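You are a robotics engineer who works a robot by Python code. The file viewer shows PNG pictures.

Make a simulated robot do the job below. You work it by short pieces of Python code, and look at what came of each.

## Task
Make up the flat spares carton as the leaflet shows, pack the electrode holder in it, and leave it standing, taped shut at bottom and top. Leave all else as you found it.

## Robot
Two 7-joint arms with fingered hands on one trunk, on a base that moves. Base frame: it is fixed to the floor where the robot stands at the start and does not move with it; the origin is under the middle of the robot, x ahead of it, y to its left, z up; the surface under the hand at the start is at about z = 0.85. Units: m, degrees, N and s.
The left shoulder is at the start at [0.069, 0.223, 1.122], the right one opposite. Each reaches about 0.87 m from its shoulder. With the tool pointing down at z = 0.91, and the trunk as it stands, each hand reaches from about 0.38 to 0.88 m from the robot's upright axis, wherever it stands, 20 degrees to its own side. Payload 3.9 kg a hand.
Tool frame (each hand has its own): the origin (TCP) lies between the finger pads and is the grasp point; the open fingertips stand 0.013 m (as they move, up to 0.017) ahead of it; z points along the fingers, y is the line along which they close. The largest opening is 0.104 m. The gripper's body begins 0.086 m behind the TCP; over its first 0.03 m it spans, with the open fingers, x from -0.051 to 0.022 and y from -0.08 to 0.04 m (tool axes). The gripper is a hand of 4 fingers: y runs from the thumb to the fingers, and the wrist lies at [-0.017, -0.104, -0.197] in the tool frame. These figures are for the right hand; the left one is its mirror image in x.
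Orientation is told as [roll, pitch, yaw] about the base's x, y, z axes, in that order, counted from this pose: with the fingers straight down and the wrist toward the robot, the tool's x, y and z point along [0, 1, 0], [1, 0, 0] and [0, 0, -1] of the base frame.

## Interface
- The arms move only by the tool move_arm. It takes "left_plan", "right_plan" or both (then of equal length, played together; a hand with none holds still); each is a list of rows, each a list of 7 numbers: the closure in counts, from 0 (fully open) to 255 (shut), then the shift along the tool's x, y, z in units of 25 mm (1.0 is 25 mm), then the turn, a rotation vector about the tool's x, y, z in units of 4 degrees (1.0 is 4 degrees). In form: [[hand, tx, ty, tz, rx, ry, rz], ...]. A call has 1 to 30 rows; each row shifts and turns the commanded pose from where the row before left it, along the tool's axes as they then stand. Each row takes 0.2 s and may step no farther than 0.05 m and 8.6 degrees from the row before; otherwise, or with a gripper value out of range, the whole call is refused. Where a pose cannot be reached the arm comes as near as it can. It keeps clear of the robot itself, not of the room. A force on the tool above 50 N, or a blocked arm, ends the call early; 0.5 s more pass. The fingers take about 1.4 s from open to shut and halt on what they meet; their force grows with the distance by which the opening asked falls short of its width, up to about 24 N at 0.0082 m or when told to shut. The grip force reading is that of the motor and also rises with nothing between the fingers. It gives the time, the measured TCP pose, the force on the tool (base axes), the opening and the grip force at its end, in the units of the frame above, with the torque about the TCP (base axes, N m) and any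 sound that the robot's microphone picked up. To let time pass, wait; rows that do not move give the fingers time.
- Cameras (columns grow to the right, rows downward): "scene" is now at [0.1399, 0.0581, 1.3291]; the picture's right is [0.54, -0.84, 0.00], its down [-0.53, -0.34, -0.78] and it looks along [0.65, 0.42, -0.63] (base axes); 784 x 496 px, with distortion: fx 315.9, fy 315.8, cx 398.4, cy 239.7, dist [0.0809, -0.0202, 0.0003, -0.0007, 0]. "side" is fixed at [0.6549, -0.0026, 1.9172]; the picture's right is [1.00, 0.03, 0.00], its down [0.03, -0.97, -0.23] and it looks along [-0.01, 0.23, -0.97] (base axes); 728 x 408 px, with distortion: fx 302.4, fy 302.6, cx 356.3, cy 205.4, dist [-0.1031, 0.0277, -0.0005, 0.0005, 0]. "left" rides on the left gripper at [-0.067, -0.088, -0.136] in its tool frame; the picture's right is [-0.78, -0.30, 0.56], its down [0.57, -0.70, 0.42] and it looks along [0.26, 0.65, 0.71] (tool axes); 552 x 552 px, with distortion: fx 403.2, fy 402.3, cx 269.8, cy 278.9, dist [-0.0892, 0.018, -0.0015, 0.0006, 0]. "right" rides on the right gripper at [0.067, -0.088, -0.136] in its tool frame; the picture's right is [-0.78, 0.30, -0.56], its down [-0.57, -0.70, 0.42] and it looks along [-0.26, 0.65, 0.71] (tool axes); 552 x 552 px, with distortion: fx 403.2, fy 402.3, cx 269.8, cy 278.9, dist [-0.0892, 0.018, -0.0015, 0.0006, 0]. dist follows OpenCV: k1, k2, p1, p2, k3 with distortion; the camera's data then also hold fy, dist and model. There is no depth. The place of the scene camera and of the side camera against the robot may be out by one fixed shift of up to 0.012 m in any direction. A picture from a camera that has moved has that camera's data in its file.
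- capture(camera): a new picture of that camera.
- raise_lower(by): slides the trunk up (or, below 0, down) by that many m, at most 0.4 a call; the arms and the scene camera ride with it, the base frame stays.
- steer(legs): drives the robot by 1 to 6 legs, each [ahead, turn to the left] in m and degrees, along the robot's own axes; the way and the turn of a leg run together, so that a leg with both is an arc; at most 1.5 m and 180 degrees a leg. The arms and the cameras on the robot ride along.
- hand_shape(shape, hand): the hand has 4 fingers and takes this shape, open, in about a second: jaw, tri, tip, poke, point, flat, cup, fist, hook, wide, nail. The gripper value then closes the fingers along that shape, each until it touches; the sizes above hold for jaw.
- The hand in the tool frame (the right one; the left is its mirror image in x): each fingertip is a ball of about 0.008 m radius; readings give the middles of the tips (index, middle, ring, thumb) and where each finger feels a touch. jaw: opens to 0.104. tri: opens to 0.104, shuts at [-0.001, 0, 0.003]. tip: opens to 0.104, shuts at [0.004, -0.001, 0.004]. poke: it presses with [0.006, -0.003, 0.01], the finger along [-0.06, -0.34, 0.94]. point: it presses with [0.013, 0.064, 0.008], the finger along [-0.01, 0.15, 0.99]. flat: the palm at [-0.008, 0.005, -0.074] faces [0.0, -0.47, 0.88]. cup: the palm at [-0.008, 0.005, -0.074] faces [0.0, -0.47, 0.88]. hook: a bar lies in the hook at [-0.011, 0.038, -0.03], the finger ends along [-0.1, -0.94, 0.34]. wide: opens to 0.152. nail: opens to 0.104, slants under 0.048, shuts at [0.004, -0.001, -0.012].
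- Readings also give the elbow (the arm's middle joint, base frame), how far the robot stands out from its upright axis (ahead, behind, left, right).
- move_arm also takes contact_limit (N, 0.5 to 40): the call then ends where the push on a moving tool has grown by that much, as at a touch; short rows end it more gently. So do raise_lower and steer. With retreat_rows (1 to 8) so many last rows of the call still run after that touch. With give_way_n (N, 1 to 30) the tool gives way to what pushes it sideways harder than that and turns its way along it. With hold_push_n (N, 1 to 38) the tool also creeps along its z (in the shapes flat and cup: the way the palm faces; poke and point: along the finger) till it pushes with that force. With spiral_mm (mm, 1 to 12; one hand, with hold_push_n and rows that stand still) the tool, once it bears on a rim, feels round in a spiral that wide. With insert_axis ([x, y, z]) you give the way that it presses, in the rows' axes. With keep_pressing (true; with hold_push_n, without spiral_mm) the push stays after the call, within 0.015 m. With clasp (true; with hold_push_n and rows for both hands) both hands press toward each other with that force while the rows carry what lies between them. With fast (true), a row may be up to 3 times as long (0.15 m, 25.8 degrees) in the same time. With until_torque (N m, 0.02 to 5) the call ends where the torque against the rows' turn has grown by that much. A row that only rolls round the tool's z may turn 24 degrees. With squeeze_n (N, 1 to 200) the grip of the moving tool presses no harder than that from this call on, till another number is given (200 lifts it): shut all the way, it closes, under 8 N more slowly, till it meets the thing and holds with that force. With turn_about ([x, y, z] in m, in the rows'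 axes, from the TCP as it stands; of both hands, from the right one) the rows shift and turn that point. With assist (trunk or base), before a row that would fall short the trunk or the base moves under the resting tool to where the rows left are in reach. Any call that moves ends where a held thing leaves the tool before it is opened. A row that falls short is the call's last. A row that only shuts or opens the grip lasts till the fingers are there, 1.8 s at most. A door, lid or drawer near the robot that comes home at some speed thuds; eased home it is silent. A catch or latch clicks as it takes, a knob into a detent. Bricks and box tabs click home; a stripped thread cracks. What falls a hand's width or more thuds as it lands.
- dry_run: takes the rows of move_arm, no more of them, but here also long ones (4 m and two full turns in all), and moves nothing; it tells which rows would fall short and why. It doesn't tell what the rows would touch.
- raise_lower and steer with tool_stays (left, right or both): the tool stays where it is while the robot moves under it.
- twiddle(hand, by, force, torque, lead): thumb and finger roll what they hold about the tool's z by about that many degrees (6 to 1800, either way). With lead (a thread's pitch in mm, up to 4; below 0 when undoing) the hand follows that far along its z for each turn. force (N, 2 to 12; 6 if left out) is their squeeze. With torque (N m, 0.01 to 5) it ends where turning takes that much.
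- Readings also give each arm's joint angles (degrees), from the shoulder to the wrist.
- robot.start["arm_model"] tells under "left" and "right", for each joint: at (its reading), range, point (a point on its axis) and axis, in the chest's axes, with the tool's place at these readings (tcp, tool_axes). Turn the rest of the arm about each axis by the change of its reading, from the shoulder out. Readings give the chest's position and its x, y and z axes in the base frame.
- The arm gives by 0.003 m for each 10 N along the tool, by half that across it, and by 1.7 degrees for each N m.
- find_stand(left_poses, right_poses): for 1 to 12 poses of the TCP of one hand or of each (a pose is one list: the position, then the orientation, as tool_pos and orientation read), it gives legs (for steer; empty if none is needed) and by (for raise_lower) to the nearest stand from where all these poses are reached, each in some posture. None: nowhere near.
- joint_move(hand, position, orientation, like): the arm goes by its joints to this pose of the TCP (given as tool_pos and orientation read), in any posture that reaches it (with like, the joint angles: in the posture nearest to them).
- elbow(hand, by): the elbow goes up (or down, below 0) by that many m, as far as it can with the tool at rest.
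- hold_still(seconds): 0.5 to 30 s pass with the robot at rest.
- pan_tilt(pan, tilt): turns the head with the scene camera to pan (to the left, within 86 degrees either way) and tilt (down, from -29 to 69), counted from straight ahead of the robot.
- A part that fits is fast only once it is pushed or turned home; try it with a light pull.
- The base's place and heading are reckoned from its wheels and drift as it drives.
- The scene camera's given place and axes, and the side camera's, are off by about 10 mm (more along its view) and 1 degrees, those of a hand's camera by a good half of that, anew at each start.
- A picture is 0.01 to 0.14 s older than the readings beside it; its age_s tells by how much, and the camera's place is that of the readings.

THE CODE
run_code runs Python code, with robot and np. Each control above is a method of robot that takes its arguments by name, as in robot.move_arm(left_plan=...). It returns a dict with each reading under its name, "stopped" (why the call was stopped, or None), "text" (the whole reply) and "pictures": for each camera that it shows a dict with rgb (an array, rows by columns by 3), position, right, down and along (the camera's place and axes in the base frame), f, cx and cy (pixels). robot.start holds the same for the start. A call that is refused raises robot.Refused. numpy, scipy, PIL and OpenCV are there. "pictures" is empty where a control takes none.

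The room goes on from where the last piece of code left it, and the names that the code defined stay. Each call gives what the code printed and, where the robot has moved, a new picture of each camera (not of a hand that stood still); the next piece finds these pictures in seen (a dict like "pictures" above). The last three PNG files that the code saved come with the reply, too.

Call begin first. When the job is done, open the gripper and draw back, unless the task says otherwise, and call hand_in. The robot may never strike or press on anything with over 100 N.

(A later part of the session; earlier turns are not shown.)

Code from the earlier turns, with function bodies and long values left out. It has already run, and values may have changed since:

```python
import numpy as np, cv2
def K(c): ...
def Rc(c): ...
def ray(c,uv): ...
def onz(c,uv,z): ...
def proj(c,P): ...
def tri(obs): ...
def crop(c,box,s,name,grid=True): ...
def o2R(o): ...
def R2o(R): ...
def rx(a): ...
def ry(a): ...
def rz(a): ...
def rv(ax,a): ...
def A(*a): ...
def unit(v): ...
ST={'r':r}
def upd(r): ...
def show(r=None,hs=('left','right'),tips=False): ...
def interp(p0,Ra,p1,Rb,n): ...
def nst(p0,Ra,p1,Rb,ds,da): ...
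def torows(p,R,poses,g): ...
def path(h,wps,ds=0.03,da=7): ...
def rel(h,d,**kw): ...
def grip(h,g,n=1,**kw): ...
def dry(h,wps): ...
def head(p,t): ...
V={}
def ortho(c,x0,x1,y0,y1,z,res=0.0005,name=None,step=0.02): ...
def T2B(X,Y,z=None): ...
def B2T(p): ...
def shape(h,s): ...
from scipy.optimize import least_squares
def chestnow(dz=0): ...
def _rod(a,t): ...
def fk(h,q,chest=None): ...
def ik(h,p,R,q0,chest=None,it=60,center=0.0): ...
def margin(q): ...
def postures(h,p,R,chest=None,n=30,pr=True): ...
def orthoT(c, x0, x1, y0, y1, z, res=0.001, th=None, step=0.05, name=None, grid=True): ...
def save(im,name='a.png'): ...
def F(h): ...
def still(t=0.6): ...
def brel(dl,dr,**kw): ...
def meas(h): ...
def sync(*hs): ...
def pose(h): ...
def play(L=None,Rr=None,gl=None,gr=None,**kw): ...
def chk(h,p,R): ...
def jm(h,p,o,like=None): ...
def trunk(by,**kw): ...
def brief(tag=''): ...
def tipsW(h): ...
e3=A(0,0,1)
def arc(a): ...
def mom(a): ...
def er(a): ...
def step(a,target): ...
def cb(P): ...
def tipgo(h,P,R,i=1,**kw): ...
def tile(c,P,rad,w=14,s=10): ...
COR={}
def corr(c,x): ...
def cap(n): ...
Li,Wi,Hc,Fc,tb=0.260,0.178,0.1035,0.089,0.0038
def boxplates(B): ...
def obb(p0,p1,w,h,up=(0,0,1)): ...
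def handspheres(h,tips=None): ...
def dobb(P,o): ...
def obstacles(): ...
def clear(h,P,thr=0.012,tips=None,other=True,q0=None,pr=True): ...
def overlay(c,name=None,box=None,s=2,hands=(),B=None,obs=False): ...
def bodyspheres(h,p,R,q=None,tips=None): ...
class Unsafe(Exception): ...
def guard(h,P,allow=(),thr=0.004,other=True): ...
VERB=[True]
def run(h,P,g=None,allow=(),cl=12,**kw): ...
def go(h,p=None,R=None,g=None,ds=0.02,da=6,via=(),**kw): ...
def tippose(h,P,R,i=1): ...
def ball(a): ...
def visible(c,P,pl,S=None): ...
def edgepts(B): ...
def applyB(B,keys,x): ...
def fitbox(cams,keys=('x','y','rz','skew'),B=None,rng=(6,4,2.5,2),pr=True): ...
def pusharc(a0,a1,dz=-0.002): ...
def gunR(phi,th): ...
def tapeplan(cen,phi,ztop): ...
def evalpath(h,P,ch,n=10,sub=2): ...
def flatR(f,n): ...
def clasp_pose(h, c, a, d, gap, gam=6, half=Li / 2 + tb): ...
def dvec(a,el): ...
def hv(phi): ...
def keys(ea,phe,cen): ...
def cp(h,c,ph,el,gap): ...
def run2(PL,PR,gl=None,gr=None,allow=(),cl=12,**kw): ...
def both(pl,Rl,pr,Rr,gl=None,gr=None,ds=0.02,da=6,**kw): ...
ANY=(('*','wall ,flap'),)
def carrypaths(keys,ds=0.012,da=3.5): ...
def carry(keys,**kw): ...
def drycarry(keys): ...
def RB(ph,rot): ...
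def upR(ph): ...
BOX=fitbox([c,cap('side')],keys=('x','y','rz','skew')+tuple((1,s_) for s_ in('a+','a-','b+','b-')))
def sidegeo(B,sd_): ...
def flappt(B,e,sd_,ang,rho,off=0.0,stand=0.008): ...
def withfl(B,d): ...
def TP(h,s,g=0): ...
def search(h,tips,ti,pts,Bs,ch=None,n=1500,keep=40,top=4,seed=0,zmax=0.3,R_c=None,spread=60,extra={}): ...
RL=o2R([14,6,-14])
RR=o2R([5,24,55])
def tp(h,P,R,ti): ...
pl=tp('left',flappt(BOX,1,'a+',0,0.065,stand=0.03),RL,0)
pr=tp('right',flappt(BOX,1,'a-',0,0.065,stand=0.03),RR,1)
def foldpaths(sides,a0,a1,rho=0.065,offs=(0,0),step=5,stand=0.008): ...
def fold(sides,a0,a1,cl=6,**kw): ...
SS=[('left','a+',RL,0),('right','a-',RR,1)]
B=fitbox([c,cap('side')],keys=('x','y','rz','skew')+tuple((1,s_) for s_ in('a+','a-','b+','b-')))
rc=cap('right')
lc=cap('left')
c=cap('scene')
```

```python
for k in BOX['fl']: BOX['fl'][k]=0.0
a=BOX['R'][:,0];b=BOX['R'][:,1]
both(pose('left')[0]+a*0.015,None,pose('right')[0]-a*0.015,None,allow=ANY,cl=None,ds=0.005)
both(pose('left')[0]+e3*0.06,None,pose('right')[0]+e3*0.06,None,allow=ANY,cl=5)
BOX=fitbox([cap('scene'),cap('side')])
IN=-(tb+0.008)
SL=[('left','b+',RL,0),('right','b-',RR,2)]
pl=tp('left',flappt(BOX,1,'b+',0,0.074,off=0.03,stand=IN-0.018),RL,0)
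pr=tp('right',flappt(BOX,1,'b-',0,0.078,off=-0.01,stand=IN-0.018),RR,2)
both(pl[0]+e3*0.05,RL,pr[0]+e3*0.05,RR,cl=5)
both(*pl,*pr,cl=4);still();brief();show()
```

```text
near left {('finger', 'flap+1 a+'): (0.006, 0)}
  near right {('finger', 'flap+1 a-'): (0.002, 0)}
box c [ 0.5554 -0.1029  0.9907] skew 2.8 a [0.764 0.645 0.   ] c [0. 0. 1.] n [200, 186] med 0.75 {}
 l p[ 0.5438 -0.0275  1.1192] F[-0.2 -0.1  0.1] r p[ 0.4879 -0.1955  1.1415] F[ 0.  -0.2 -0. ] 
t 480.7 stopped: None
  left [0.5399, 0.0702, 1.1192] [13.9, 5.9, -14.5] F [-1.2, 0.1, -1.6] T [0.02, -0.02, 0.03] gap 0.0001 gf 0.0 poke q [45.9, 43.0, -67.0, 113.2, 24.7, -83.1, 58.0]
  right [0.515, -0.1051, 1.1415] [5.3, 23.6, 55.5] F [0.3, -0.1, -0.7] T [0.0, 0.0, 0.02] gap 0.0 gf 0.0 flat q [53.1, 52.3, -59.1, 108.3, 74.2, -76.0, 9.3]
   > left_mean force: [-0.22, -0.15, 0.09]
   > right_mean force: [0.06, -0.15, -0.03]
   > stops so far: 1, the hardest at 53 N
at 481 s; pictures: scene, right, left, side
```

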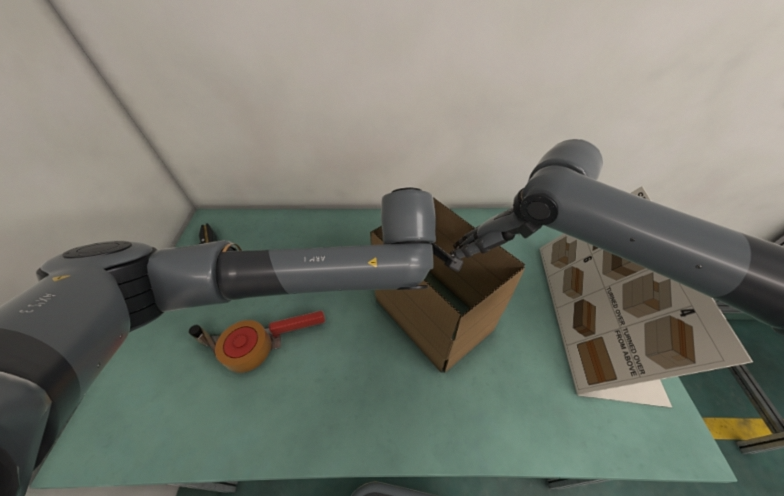

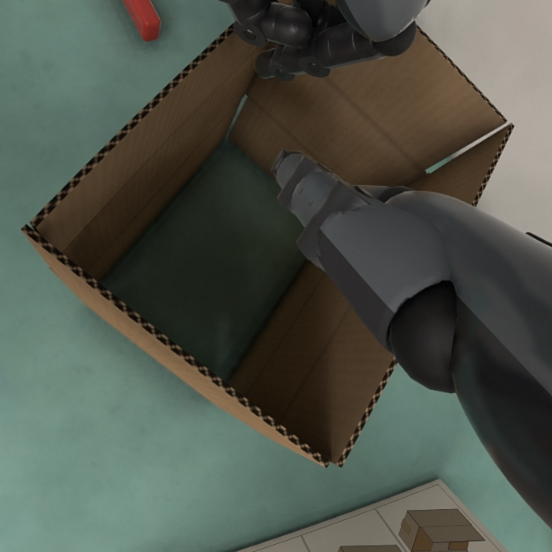

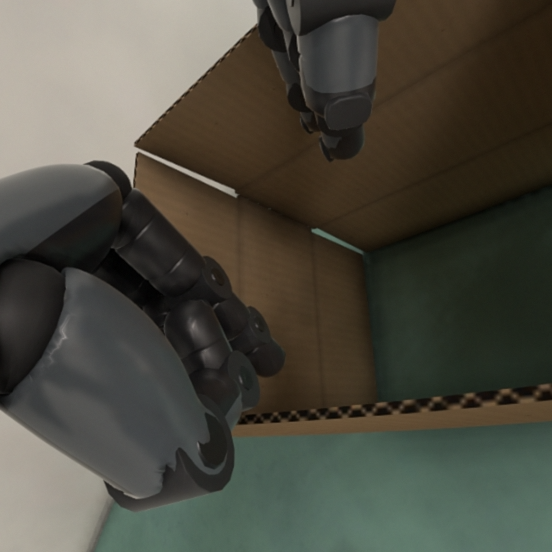

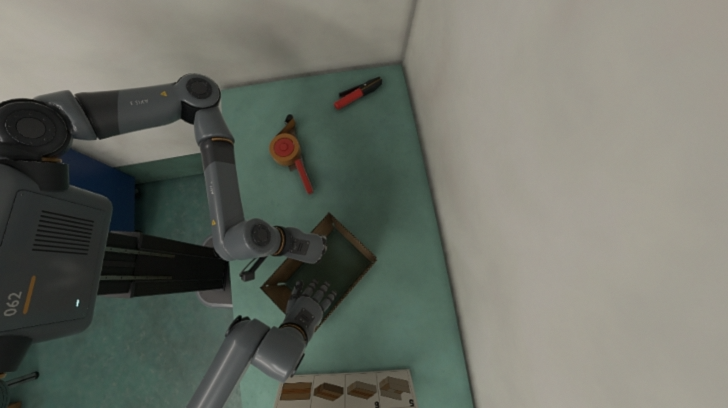

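```python
VERB[0]=False
for a0_,a1_ in ((4,-4),(-4,-10),(-10,-20),(-20,-30)):
    if fold(SL,a0_,a1_,rho=0.075,offs=(0.03,-0.01),stand=IN,step=3)['stopped']: break
V['sp']=cap('scene')
for a0_,a1_ in ((-30,-24),(-24,-18),(-18,-10),(-10,8)):
    if fold(SL,a0_,a1_,rho=0.075,offs=(0.03,-0.01),stand=IN,step=3)['stopped']: break
both(pose('left')[0]+e3*0.05,None,pose('right')[0]+e3*0.05,None,allow=ANY,cl=5)
BOX['fl'][1,'b+']=BOX['fl'][1,'b-']=-8
TOP=tuple((1,s_) for s_ in('a+','a-','b+','b-'))
c=cap('scene');rc=cap('right');BOX=fitbox([c,cap('side'),rc],keys=('x','y','rz','skew')+TOP,rng=(8,6,4,2.5,2));overlay(rc,'a.png')
```

```text
-4 F [array([-0.2, -0.9, -0.2]), array([0.3, 0.7, 0.1])] None
-10 F [array([ 0. , -2.3,  0.2]), array([ 0.5,  2.3, -0.2])] None
-20 F [array([-0.3, -4. ,  0.6]), array([-0. ,  4.5,  0.4])] None
!! right err 0.0064 1.8
-30 F [array([-1. , -5.6,  1.5]), array([-0.1,  5.4,  2. ])] None
-24 F [array([-0.5, -2.8,  0.6]), array([0.3, 3.1, 0. ])] None
-18 F [array([-0.4, -1.3,  0.8]), array([0.8, 1.5, 1.5])] None
-10 F [array([-0.1,  0.1, -0. ]), array([ 0.3,  0.4, -0. ])] None
8 F [array([ 0.1, -0.2, -0.1]), array([-0. ,  0.2,  0.1])] None
box c [ 0.5539 -0.1003  0.9907] skew 5.6 a [0.724 0.69  0.   ] c [0. 0. 1.] n [130, 204, 110] med 0.46 {(1, 'a+'): np.float64(8.8), (1, 'a-'): np.float64(-1.2), (1, 'b+'): np.float64(-7.1), (1, 'b-'): np.float64(-9.2)}
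at 499 s; pictures: scene, right, left, side, a.png
```

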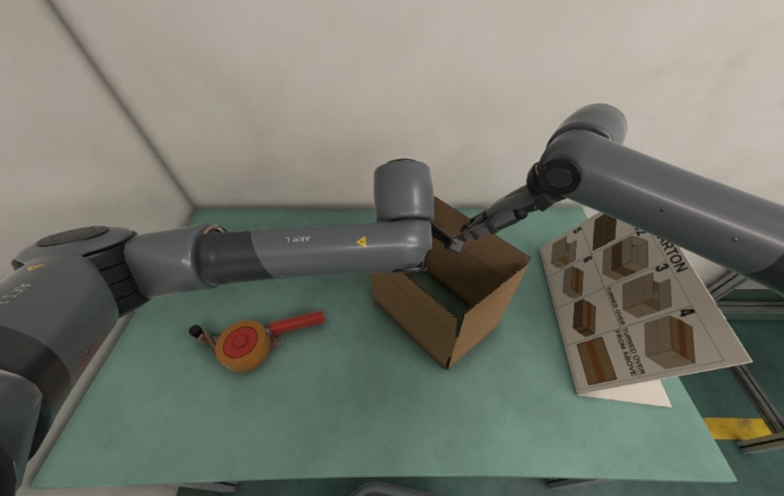

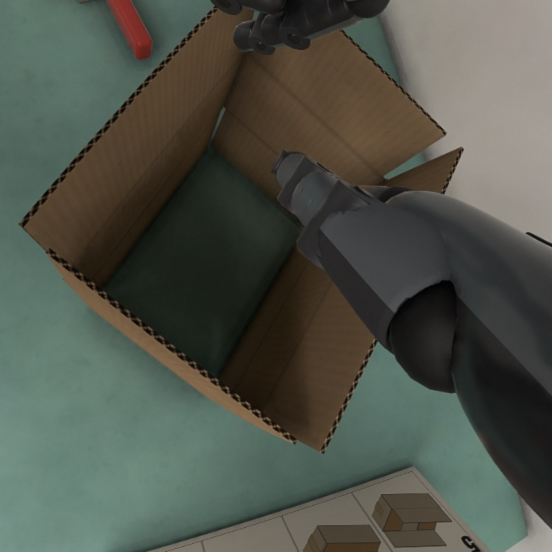

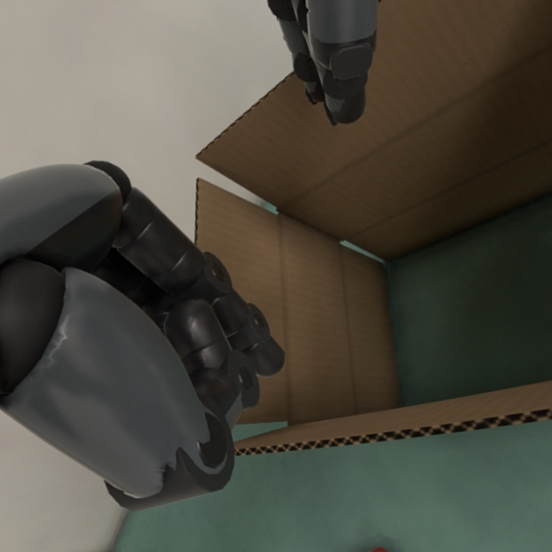

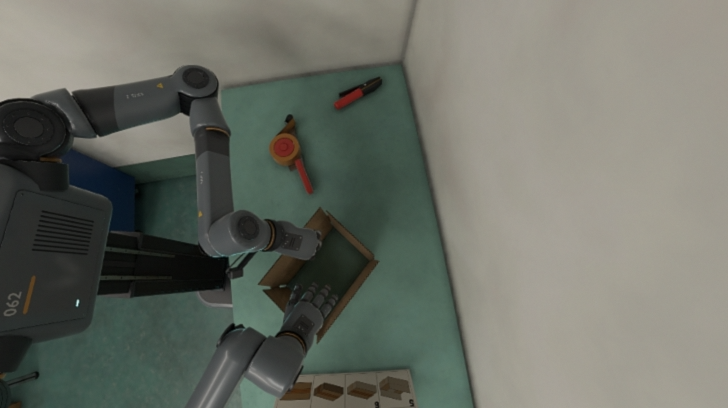

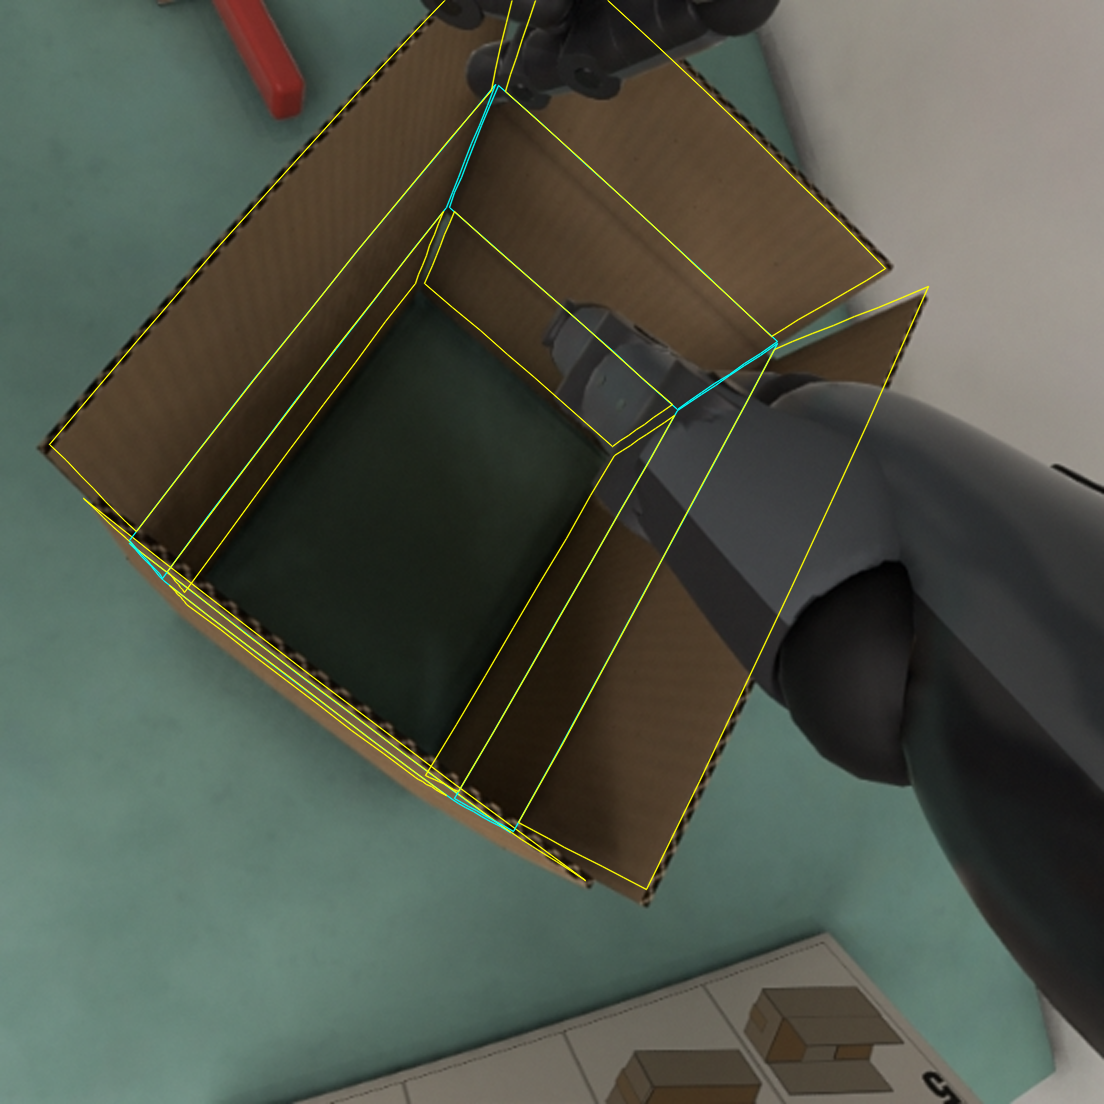

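```python
BOX['fl'][1,'a+']=3;BOX['fl'][1,'a-']=0
OF=(0.02,-0.02)
pl=tp('left',flappt(BOX,1,'a+',0,0.068,off=OF[0],stand=0.025),RL,0)
pr=tp('right',flappt(BOX,1,'a-',0,0.068,off=OF[1],stand=0.025),RR,1)
both(pl[0]+e3*0.06,RL,pr[0]+e3*0.06,RR,cl=None)
both(*pl,*pr,cl=4)
for a0_,a1_ in ((-3,10),(10,20),(20,35),(35,50)):
    if fold(SS,a0_,a1_,rho=0.068,offs=OF,cl=8)['stopped']: break
c=cap('scene');rc=cap('right');lc=cap('left');B=fitbox([c,cap('side'),rc,lc],keys=('x','y','rz','skew')+TOP,rng=(8,6,4,2.5,2));overlay(c,'a.png',(320,170,580,410),4,B=B)
```

```text
10 F [array([ 1.6, -0. , -0.8]), array([-1.7,  0. ,  0.3])] None
20 F [array([ 3.2,  0.5, -0.1]), array([-3.1,  0.4,  0.5])] None
35 F [array([ 4.3, -0.3,  0.8]), array([-3.1, -0.2,  1.4])] None
50 F [array([ 3.6, -0.7,  2.3]), array([-2.3,  0.5,  2.5])] None
box c [ 0.5483 -0.1004  0.9907] skew -1.1 a [0.65 0.76 0.  ] c [0. 0. 1.] n [167, 148, 111, 47] med 0.51 {(1, 'a+'): np.float64(47.6), (1, 'a-'): np.float64(46.3), (1, 'b+'): np.float64(-9.2), (1, 'b-'): np.float64(-8.6)}
at 512 s; pictures: scene, right, left, side, a.png
```

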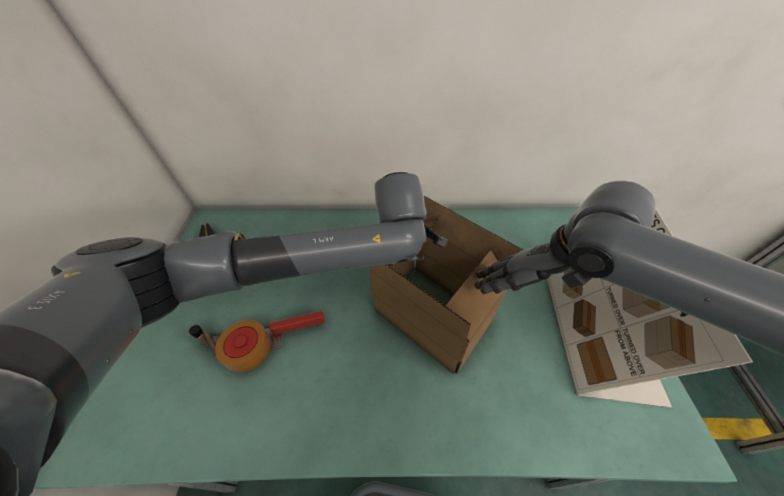

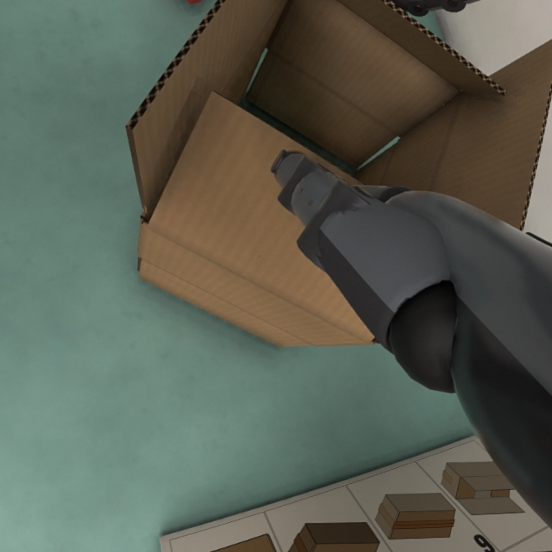

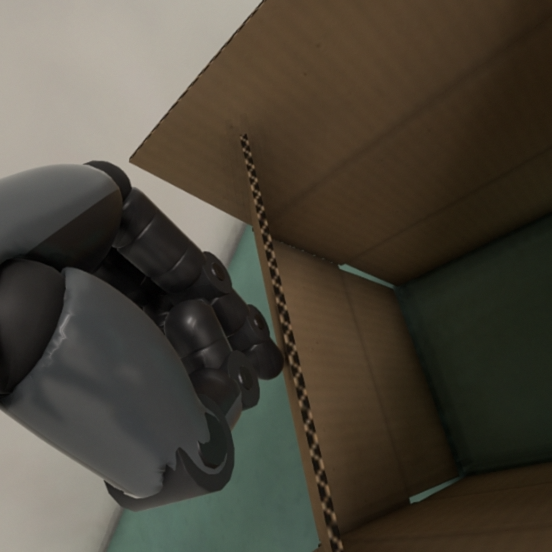

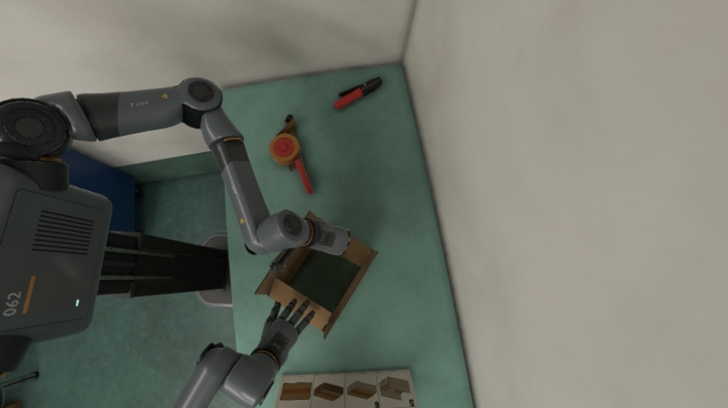

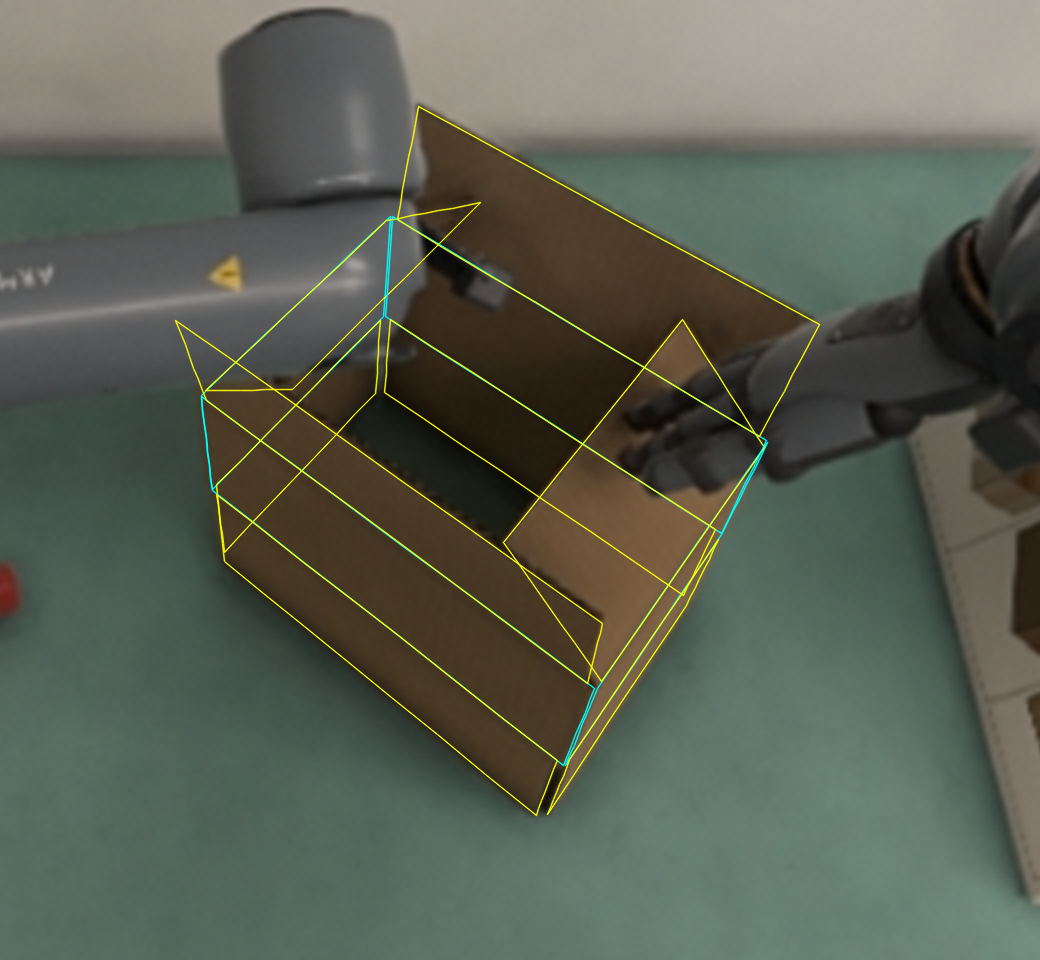

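```python
BOX=B
def tipinfo(h,sd_,ti):
    m,t_,n=sidegeo(BOX,sd_);p=tipsW(h)[ti]-(m-n*tb/2+e3*Hc/2);return p@t_,np.hypot(p@n,p[2]),np.degrees(np.arctan2(-p@n,p[2]))
print(tipinfo('left','a+',0),tipinfo('right','a-',1))
OF=(tipinfo('left','a+',0)[0],tipinfo('right','a-',1)[0])
VERB[0]=True
for a0_,a1_ in ((50,70),(70,90),(90,105),(105,122)):
    if fold(SS,a0_,a1_,rho=0.068,offs=OF,cl=8)['stopped']: break
c=cap('scene');rc=cap('right');lc=cap('left');B=fitbox([c,cap('side'),rc,lc],keys=('x','y','rz','skew')+TOP,rng=(8,6,4,2.5,2))
```

```text
(np.float64(0.014020680009140018), np.float64(0.06579356029248885), np.float64(33.60467929151782)) (np.float64(-0.01969480195268942), np.float64(0.07747775017942392), np.float64(40.87690242260156))
  near left {('finger', 'flap+1 a+'): (0.007, 5)}
70 F [array([2.4, 0.3, 2.1]), array([-0.6, -0.5,  2.8])] None
  near left {('finger', 'flap+1 a+'): (0.008, 4)}
90 F [array([-0.1,  0.6,  2.8]), array([-1. , -0.2,  1.9])] None
  near left {('finger', 'flap+1 a+'): (0.007, 3)}
!! right err 0.0055 1.2
105 F [array([ 0.1, -0.8,  2.1]), array([ 2.1, -0.9,  2.7])] None
  near left {('finger', 'flap+1 a+'): (0.004, 4)}
122 F [array([-0.9,  0.1,  2.9]), array([ 0.2, -0.6,  2.9])] None
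box c [ 0.5466 -0.1027  0.9907] skew -0.2 a [0.662 0.75  0.   ] c [0. 0. 1.] n [118, 159, 104, 31] med 0.60 {(1, 'a+'): np.float64(144.4), (1, 'a-'): np.float64(109.0), (1, 'b+'): np.float64(-10.2), (1, 'b-'): np.float64(-8.1)}
at 521 s; pictures: scene, right, left, side
```

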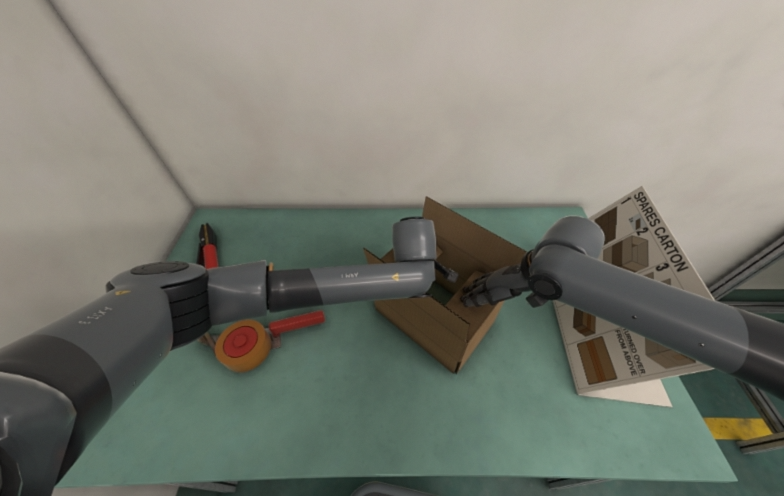

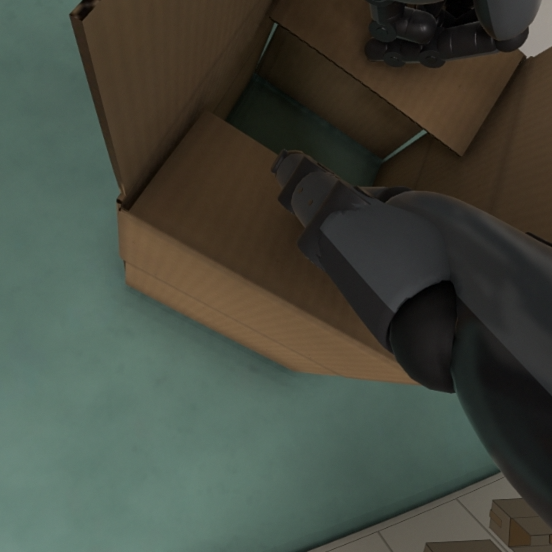

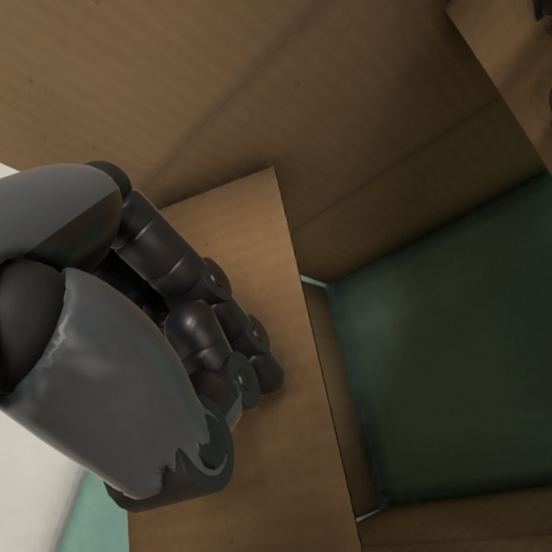

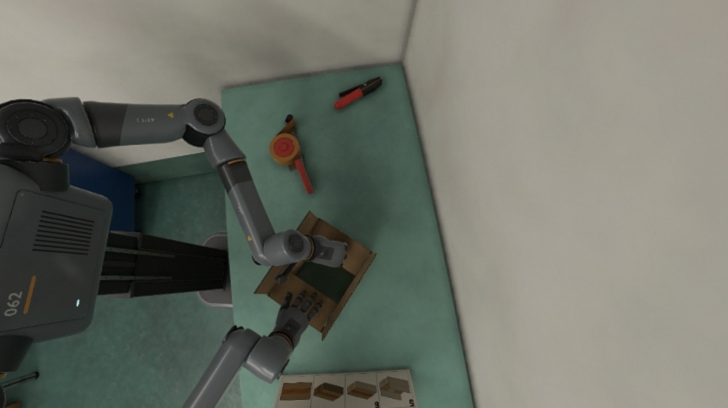

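```python
VERB[0]=False
for k in ('x',): BOX['c']=B['c'];BOX['R']=B['R'];BOX['skew']=B['skew']
for a0_,a1_ in ((122,112),(112,102),(102,92),(92,82),(82,70),(70,55)):
    if fold(SS,a0_,a1_,rho=0.068,offs=OF,cl=8)['stopped']: break
BOX['fl'][1,'a+']=BOX['fl'][1,'a-']=88
c=cap('scene');rc=cap('right');lc=cap('left');B=fitbox([c,cap('side'),rc,lc],keys=('x','y','rz','skew')+TOP,rng=(8,6,4,2.5,2));overlay(rc,'a.png',B=B)
```

```text
112 F [array([-0.5,  0.6,  1.7]), array([ 0.3, -0. ,  1.8])] None
102 F [array([-0.2,  0.2,  1.1]), array([0.5, 0. , 1.3])] None
92 F [array([-0.3, -0.3,  0.2]), array([0.3, 0.1, 0.3])] None
82 F [array([-0.3,  0.2,  0.7]), array([-0.1,  0.3, -0.3])] None
70 F [array([0. , 0.3, 0.4]), array([-0.1, -0.1, -0.1])] None
55 F [array([ 0.3,  0. , -0.1]), array([-0.3,  0.1,  0.1])] None
box c [ 0.5458 -0.1014  0.9907] skew -0.0 a [0.657 0.754 0.   ] c [0. 0. 1.] n [157, 173, 121, 13] med 0.51 {(1, 'a+'): np.float64(85.3), (1, 'a-'): np.float64(82.1), (1, 'b+'): np.float64(-8.2), (1, 'b-'): np.float64(-9.1)}
at 533 s; pictures: scene, right, left, side, a.png
```

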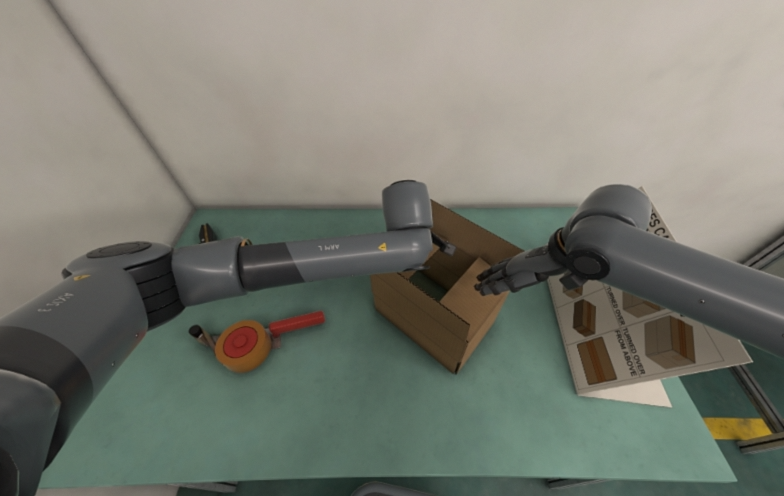

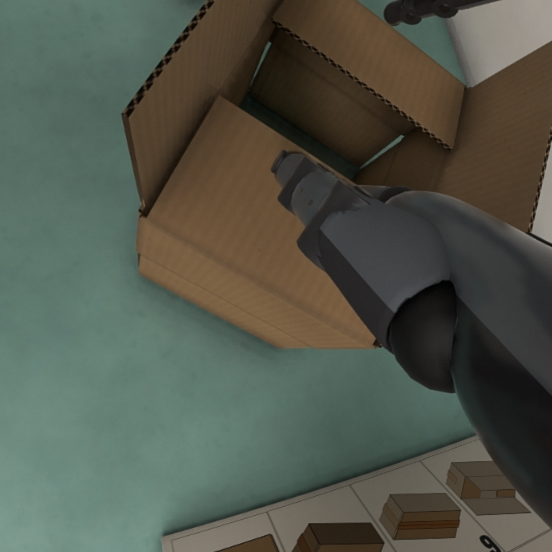

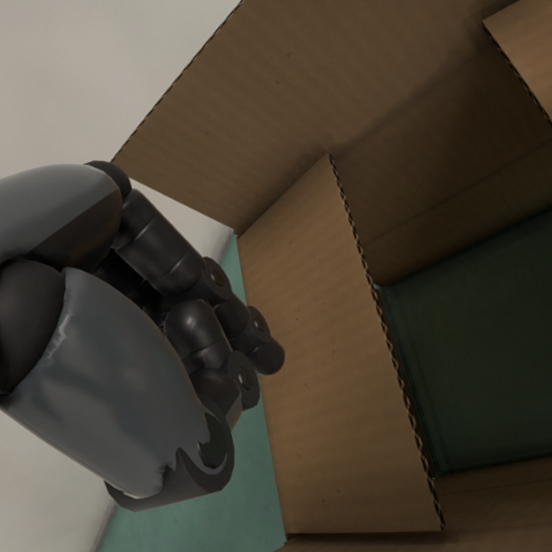

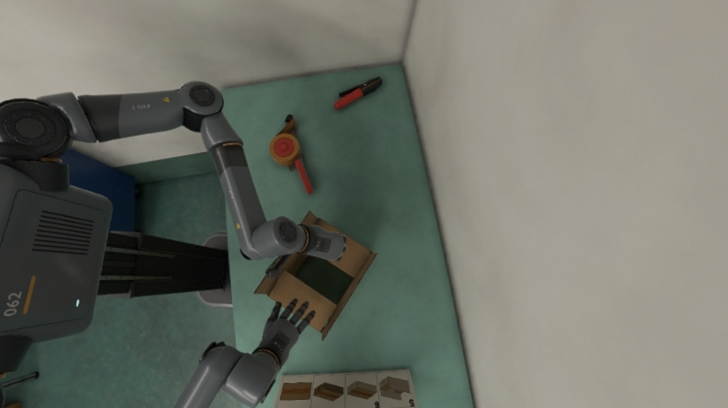

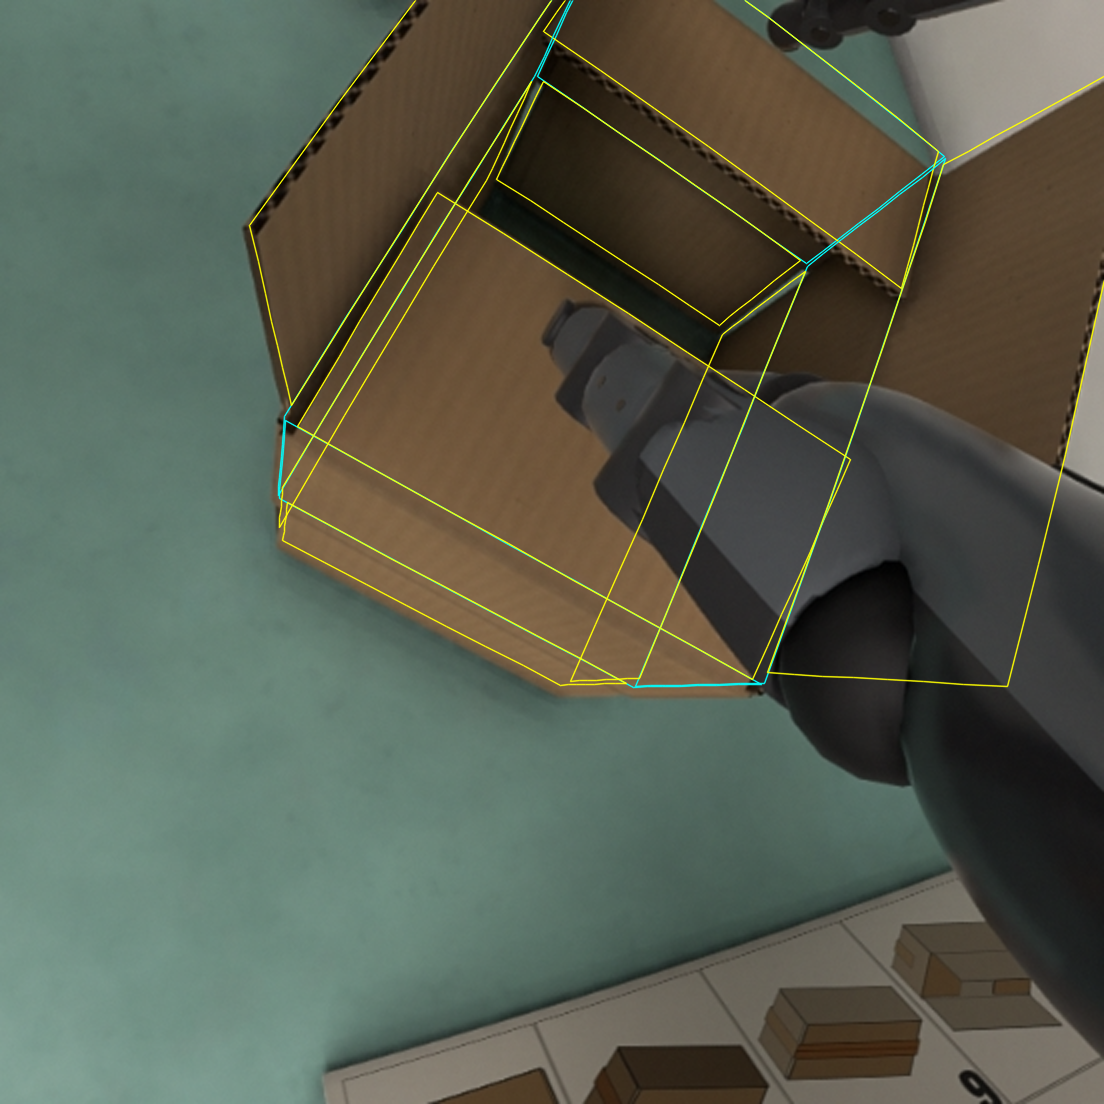

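```python
BOX=B
for a0_,a1_ in ((55,110),(110,131),(131,55)):
    if fold(SS,a0_,a1_,rho=0.068,offs=OF,cl=9)['stopped']: break
BOX['fl'][1,'a+']=BOX['fl'][1,'a-']=90
both(pose('left')[0]+e3*0.08,None,pose('right')[0]+e3*0.08,None,allow=ANY,cl=5)
c=cap('scene');s=cap('side');BOX=fitbox([c,s],keys=('x','y','rz','skew')+TOP,rng=(6,4,2.5,2))
# calibrate hand cameras on the carton model
def calibcam(h,views,rng=(10,7,4,2.5)):
    from scipy.ndimage import map_coordinates
    x=COR[h].copy()
    for w in rng:
        M=[]
        for raw,B,S in views:
            c=corr(raw,x);P,T,Nn,I=edgepts(B);o=np.array(c['position']);d=o-P;f1=(Nn[:,:3]*d).sum(1)>0;f2=(Nn[:,3:]*d).sum(1)>0;pc=(P-o)@Rc(c).T
            ok=(f1!=f2)&visible(c,P,boxplates(B),S)&(pc[:,2]>0.03)&(np.hypot(pc[:,0],pc[:,1])<1.0*pc[:,2])
            uv=proj(c,P);t=proj(c,P+T*0.002)-uv;t/=np.linalg.norm(t,axis=1)[:,None]+1e-9;n=np.c_[-t[:,1],t[:,0]]
            ok&=(uv>8).all(1)&(uv<544).all(1);idx=np.where(ok)[0];s_=np.arange(-w*1.5,w*1.5+.01,0.25);im=cv2.GaussianBlur(c['rgb'].astype(np.float32),(0,0),0.7);prof=0
            for tt in (-4,-2,0,2,4):
                Q=uv[idx,None]+n[idx,None]*s_[None,:,None]+t[idx,None]*tt;prof=prof+np.stack([map_coordinates(im[...,j],[Q[...,1],Q[...,0]],order=1,mode='nearest') for j in range(3)],-1)/5
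            g=np.linalg.norm(np.gradient(prof,axis=1),axis=2)*4;j=g.argmax(1);k=(g.max(1)>5)&(j>0)&(j<len(s_)-1)
            M.append((raw,P[idx[k]],n[idx][k],(uv[idx]+n[idx]*s_[j][:,None])[k]))
        f=lambda x:np.r_[np.concatenate([((proj(corr(raw,x),P)-q)*n).sum(1) for raw,P,n,q in M])/3,x[:3]/0.006,x[3:]/0.01]
        s_=least_squares(f,x,x_scale=0.005,loss='soft_l1',f_scale=0.6);x=s_.x
    print(h,x,[len(m[1]) for m in M],np.median(np.abs(s_.fun))*3);return x
CV={'left':[],'right':[]}
def addview(h):
    S=[bodyspheres(k,*meas(k),ST['r'][k+'_joint angles']) for k in ('left','right')]
    CV[h].append((robot.capture(camera=h)['pictures'][h],withfl(BOX,{}),(np.vstack([s_[1] for s_ in S]),np.r_[S[0][2],S[1][2]])))
for h in CV: addview(h);COR[h]=calibcam(h,CV[h])
save(np.hstack([overlay(cap('left'),s=1),overlay(cap('right'),s=1)]))
```

```text
110 F [array([-0.5,  0.2,  1.1]), array([ 0.6, -0.1,  1.6])] None
131 F [array([-0.7, -0.2,  3.3]), array([ 1.1, -0.4,  2.8])] None
55 F [array([ 0. ,  0.3, -0. ]), array([ 0.1, -0.2, -0. ])] None
box c [ 0.5468 -0.101   0.9907] skew 0.2 a [0.655 0.756 0.   ] c [0. 0. 1.] n [190, 174] med 0.47 {(1, 'a+'): np.float64(95.2), (1, 'a-'): np.float64(87.9), (1, 'b+'): np.float64(-8.2), (1, 'b-'): np.float64(-8.9)}
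left [ 0.0071  0.0007  0.0085  0.002   0.0017 -0.0036] [80] 0.8595034082536186
right [ 0.0031  0.0008 -0.0048 -0.012  -0.0033  0.0064] [170] 0.881259822585753
at 547 s; pictures: scene, right, left, side, a.png
```

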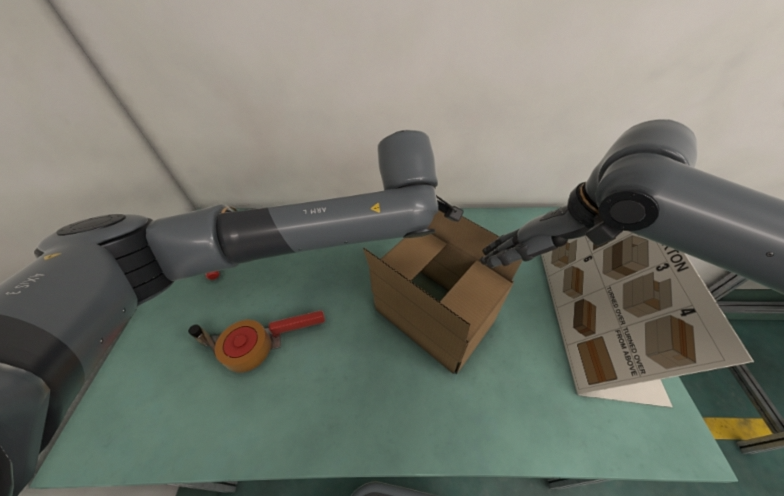

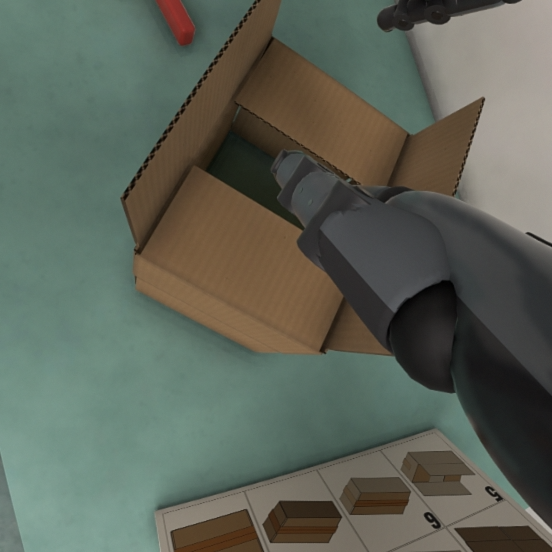

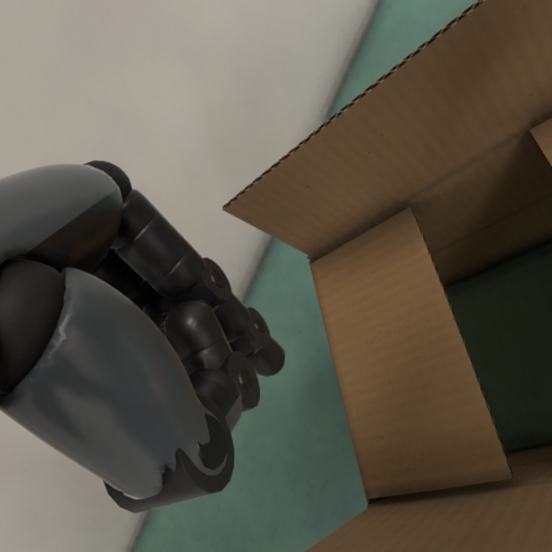

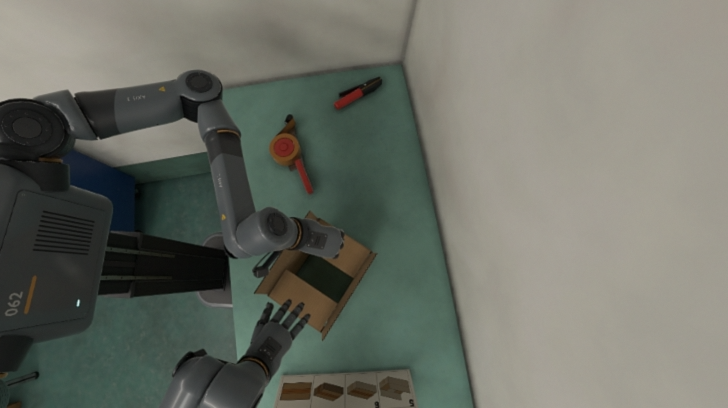

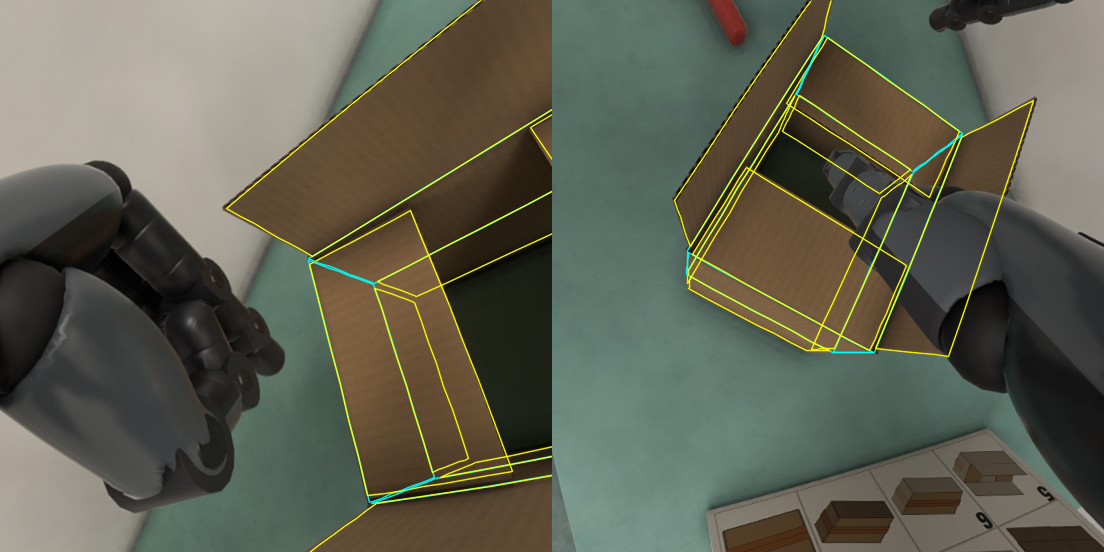

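```python
angs=(-8,20,45,70,90);SR={}
mid={'mid':(BOX['c']+e3*(Hc/2+0.26),BOX['R'],A(0.3,0.0005,0.2))}
for h,sd_,Rc_ in (('left','b+',o2R([0,-10,-30])),('right','b-',o2R([0,0,50]))):
    for s_,ti in (('flat',1),('poke',0)):
        print(s_);SR[h,s_]=search(h,TP(h,s_),ti,[flappt(BOX,1,sd_,x,0.068) for x in angs],[withfl(BOX,{(1,'b+'):x,(1,'b-'):x}) for x in angs],n=2500,keep=14,extra=mid,R_c=Rc_,spread=70)
```

```text
flat
left cands 117
   0.0022 [ -7. -24. -39.] f [ 0.74 -0.67 -0.07] z [ 0.24 -0.35 -0.91] (35, [-26, 37, -17, 115, -104, 28, 128], [-12, 20, -18, 95, -110, 32, 122], 0.33, 0.32)
   0.0038 [ -1.  16. -30.] f [ 0.62 -0.37 -0.69] z [-0.24  0.12 -0.96] (27, [63, 72, -79, 129, -120, 58, -131], [76, 54, -96, 106, -116, 47, -130], 0.41, 0.38)
   0.0049 [-10.  13. -26.] f [ 0.64 -0.4  -0.66] z [-0.28 -0.06 -0.96] (26, [50, 75, -69, 129, -119, 53, -130], [68, 58, -89, 107, -116, 43, -128], 0.43, 0.38)
   0.0025 [-16.  10. -32.] f [ 0.59 -0.53 -0.6 ] z [-0.29 -0.14 -0.95] (24, [44, 79, -68, 126, -109, 41, -147], [65, 61, -90, 104, -105, 32, -146], 0.45, 0.39)
poke
left cands 17
   0.0073 [  51.   -2. -139.] f [-0.43 -0.86 -0.27] z [ 0.5  -0.6  -0.62] (58, [25, 59, -52, 98, -55, 50, 27], [35, 41, -58, 73, -53, 53, 21], 0.41, 0.5)
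   0.0066 [  45.   -5. -132.] f [-0.36 -0.9  -0.25] z [ 0.48 -0.52 -0.7 ] (56, [28, 61, -55, 100, -55, 45, 38], [37, 42, -60, 75, -54, 49, 32], 0.41, 0.5)
   0.0033 [  47.  -33. -113.] f [-0.03 -0.98  0.21] z [ 0.53 -0.63 -0.57] (56, [7, 52, -44, 99, -32, 40, 28], [21, 37, -50, 74, -30, 44, 24], 0.4, 0.46)
   0.005 [  59.  -27. -114.] f [ 0.01 -0.98  0.18] z [ 0.69 -0.56 -0.46] (52, [-2, 47, -37, 102, -38, 36, 16], [13, 33, -44, 79, -35, 39, 11], 0.39, 0.43)
flat
right cands 0
poke
right cands 0
at 547 s; pictures: none, as the robot has not moved
```

```python
for Rc_ in (o2R([0,0,110]),o2R([30,0,60])):
    for s_,ti in (('flat',1),('poke',0)):
        print(s_);SR['right',s_]=search('right',TP('right',s_),ti,[flappt(BOX,1,'b-',x,0.072) for x in angs],[withfl(BOX,{(1,'b+'):x,(1,'b-'):x}) for x in angs],n=3000,keep=14,extra=mid,R_c=Rc_,spread=70)
```

```text
flat
right cands 0
poke
right cands 0
flat
right cands 0
poke
right cands 0
at 547 s; pictures: none, as the robot has not moved
```

```python
mid={'mid':(BOX['c']+e3*(Hc/2+0.26)+BOX['R'][:,0]*0.1+BOX['R'][:,1]*0.02,BOX['R'],A(0.16,0.0005,0.2))}
for s_,ti in (('flat',1),('flat',0),('poke',0)):
    print(s_);SR['right',s_,ti]=search('right',TP('right',s_),ti,[flappt(BOX,1,'b-',x,0.072,off=-0.01) for x in angs],[withfl(BOX,{(1,'b+'):x,(1,'b-'):x}) for x in angs],n=3000,keep=14,extra=mid,R_c=o2R([0,0,70]),spread=80)
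```

```text
flat
right cands 0
flat
right cands 0
poke
right cands 73
   0.0032 [ 35. -29.  19.] f [0.82 0.57 0.09] z [ 0.19  0.67 -0.72] (57, [27, 39, -45, 72, -37, 19, 113], [15, 36, -48, 83, -28, 9, 94], 0.39, 0.45)
   0.0053 [ 34. -25.  21.] f [0.81 0.59 0.02] z [ 0.14  0.64 -0.75] (56, [32, 44, -52, 73, -36, 18, 118], [21, 41, -55, 85, -23, 6, 97], 0.41, 0.46)
   0.0025 [ 17. -32.  30.] f [0.78 0.62 0.09] z [ 0.29  0.51 -0.81] (54, [28, 42, -46, 76, -48, 14, 111], [17, 38, -50, 87, -39, 3, 93], 0.41, 0.45)
   0.009 [ 31. -18.  25.] f [ 0.77  0.63 -0.11] z [ 0.02  0.58 -0.81] (53, [43, 48, -64, 71, -36, 21, 129], [35, 49, -71, 87, -14, 3, 103], 0.42, 0.48)
at 547 s; pictures: none, as the robot has not moved
```

```python
both(pose('left')[0]+A(-0.06,0.12,0.08),None,pose('right')[0]+A(0.04,-0.05,0.06),None,cl=None)
shape('right','poke');still()
RL2=o2R([45,-5,-132]);RR2=o2R([31,-18,25])
jm('left',[0.50,0.20,1.28],RL2,[28,70,-55,110,-55,45,38])
jm('right',[0.60,-0.17,1.28],RR2,[43,55,-64,90,-36,21,125]);show()
SB=[('left','b+',RL2,0),('right','b-',RR2,0)]
pl=tp('left',flappt(BOX,1,'b+',-8,0.072,stand=0.025),RL2,0)
pr=tp('right',flappt(BOX,1,'b-',-8,0.072,stand=0.025),RR2,0)
VERB[0]=True
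both(pl[0]+e3*0.07,RL2,pr[0]+e3*0.07,RR2,cl=None)
both(*pl,*pr,cl=4);still();brief();show()
```

```text
t 558.6 stopped: None
  left [0.5002, 0.2003, 1.2795] [44.8, -5.1, -131.9] F [0.1, -0.4, 0.4] T [0.0, 0.0, -0.01] gap 0.0001 gf 0.1 poke q [29.7, 84.2, -40.6, 99.8, -33.9, 66.3, 35.5]
  right [0.6017, -0.1703, 1.2804] [31.0, -18.1, 24.9] F [0.7, -0.5, 0.4] T [-0.03, -0.02, 0.0] gap 0.0 gf 0.1 poke q [41.3, 78.2, -53.0, 94.5, -39.7, 29.7, 146.9]
   > stops so far: 1, the hardest at 53 N
 l p[ 0.4544 -0.0177  1.1167] F[-0.1 -0.1 -0. ] r p[ 0.6566 -0.183   1.1076] F[ 0.4 -0.1  0.1] 
t 565.0 stopped: None
  left [0.4502, 0.0638, 1.1167] [45.1, -4.7, -132.1] F [0.2, 0.7, -0.6] T [0.0, 0.01, 0.04] gap 0.0001 gf 0.1 poke q [26.6, 64.5, -56.2, 103.7, -52.9, 43.3, 36.7]
  right [0.6787, -0.0627, 1.1076] [31.2, -18.1, 24.9] F [0.7, 1.0, 0.4] T [0.03, -0.01, 0.03] gap 0.0 gf 0.1 poke q [44.4, 41.0, -59.9, 60.1, -42.3, 25.7, 130.7]
   > left_mean force: [-0.13, -0.09, -0.02]
   > right_mean force: [0.37, -0.01, 0.1]
   > stops so far: 1, the hardest at 53 N
at 565 s; pictures: scene, right, left, side
```

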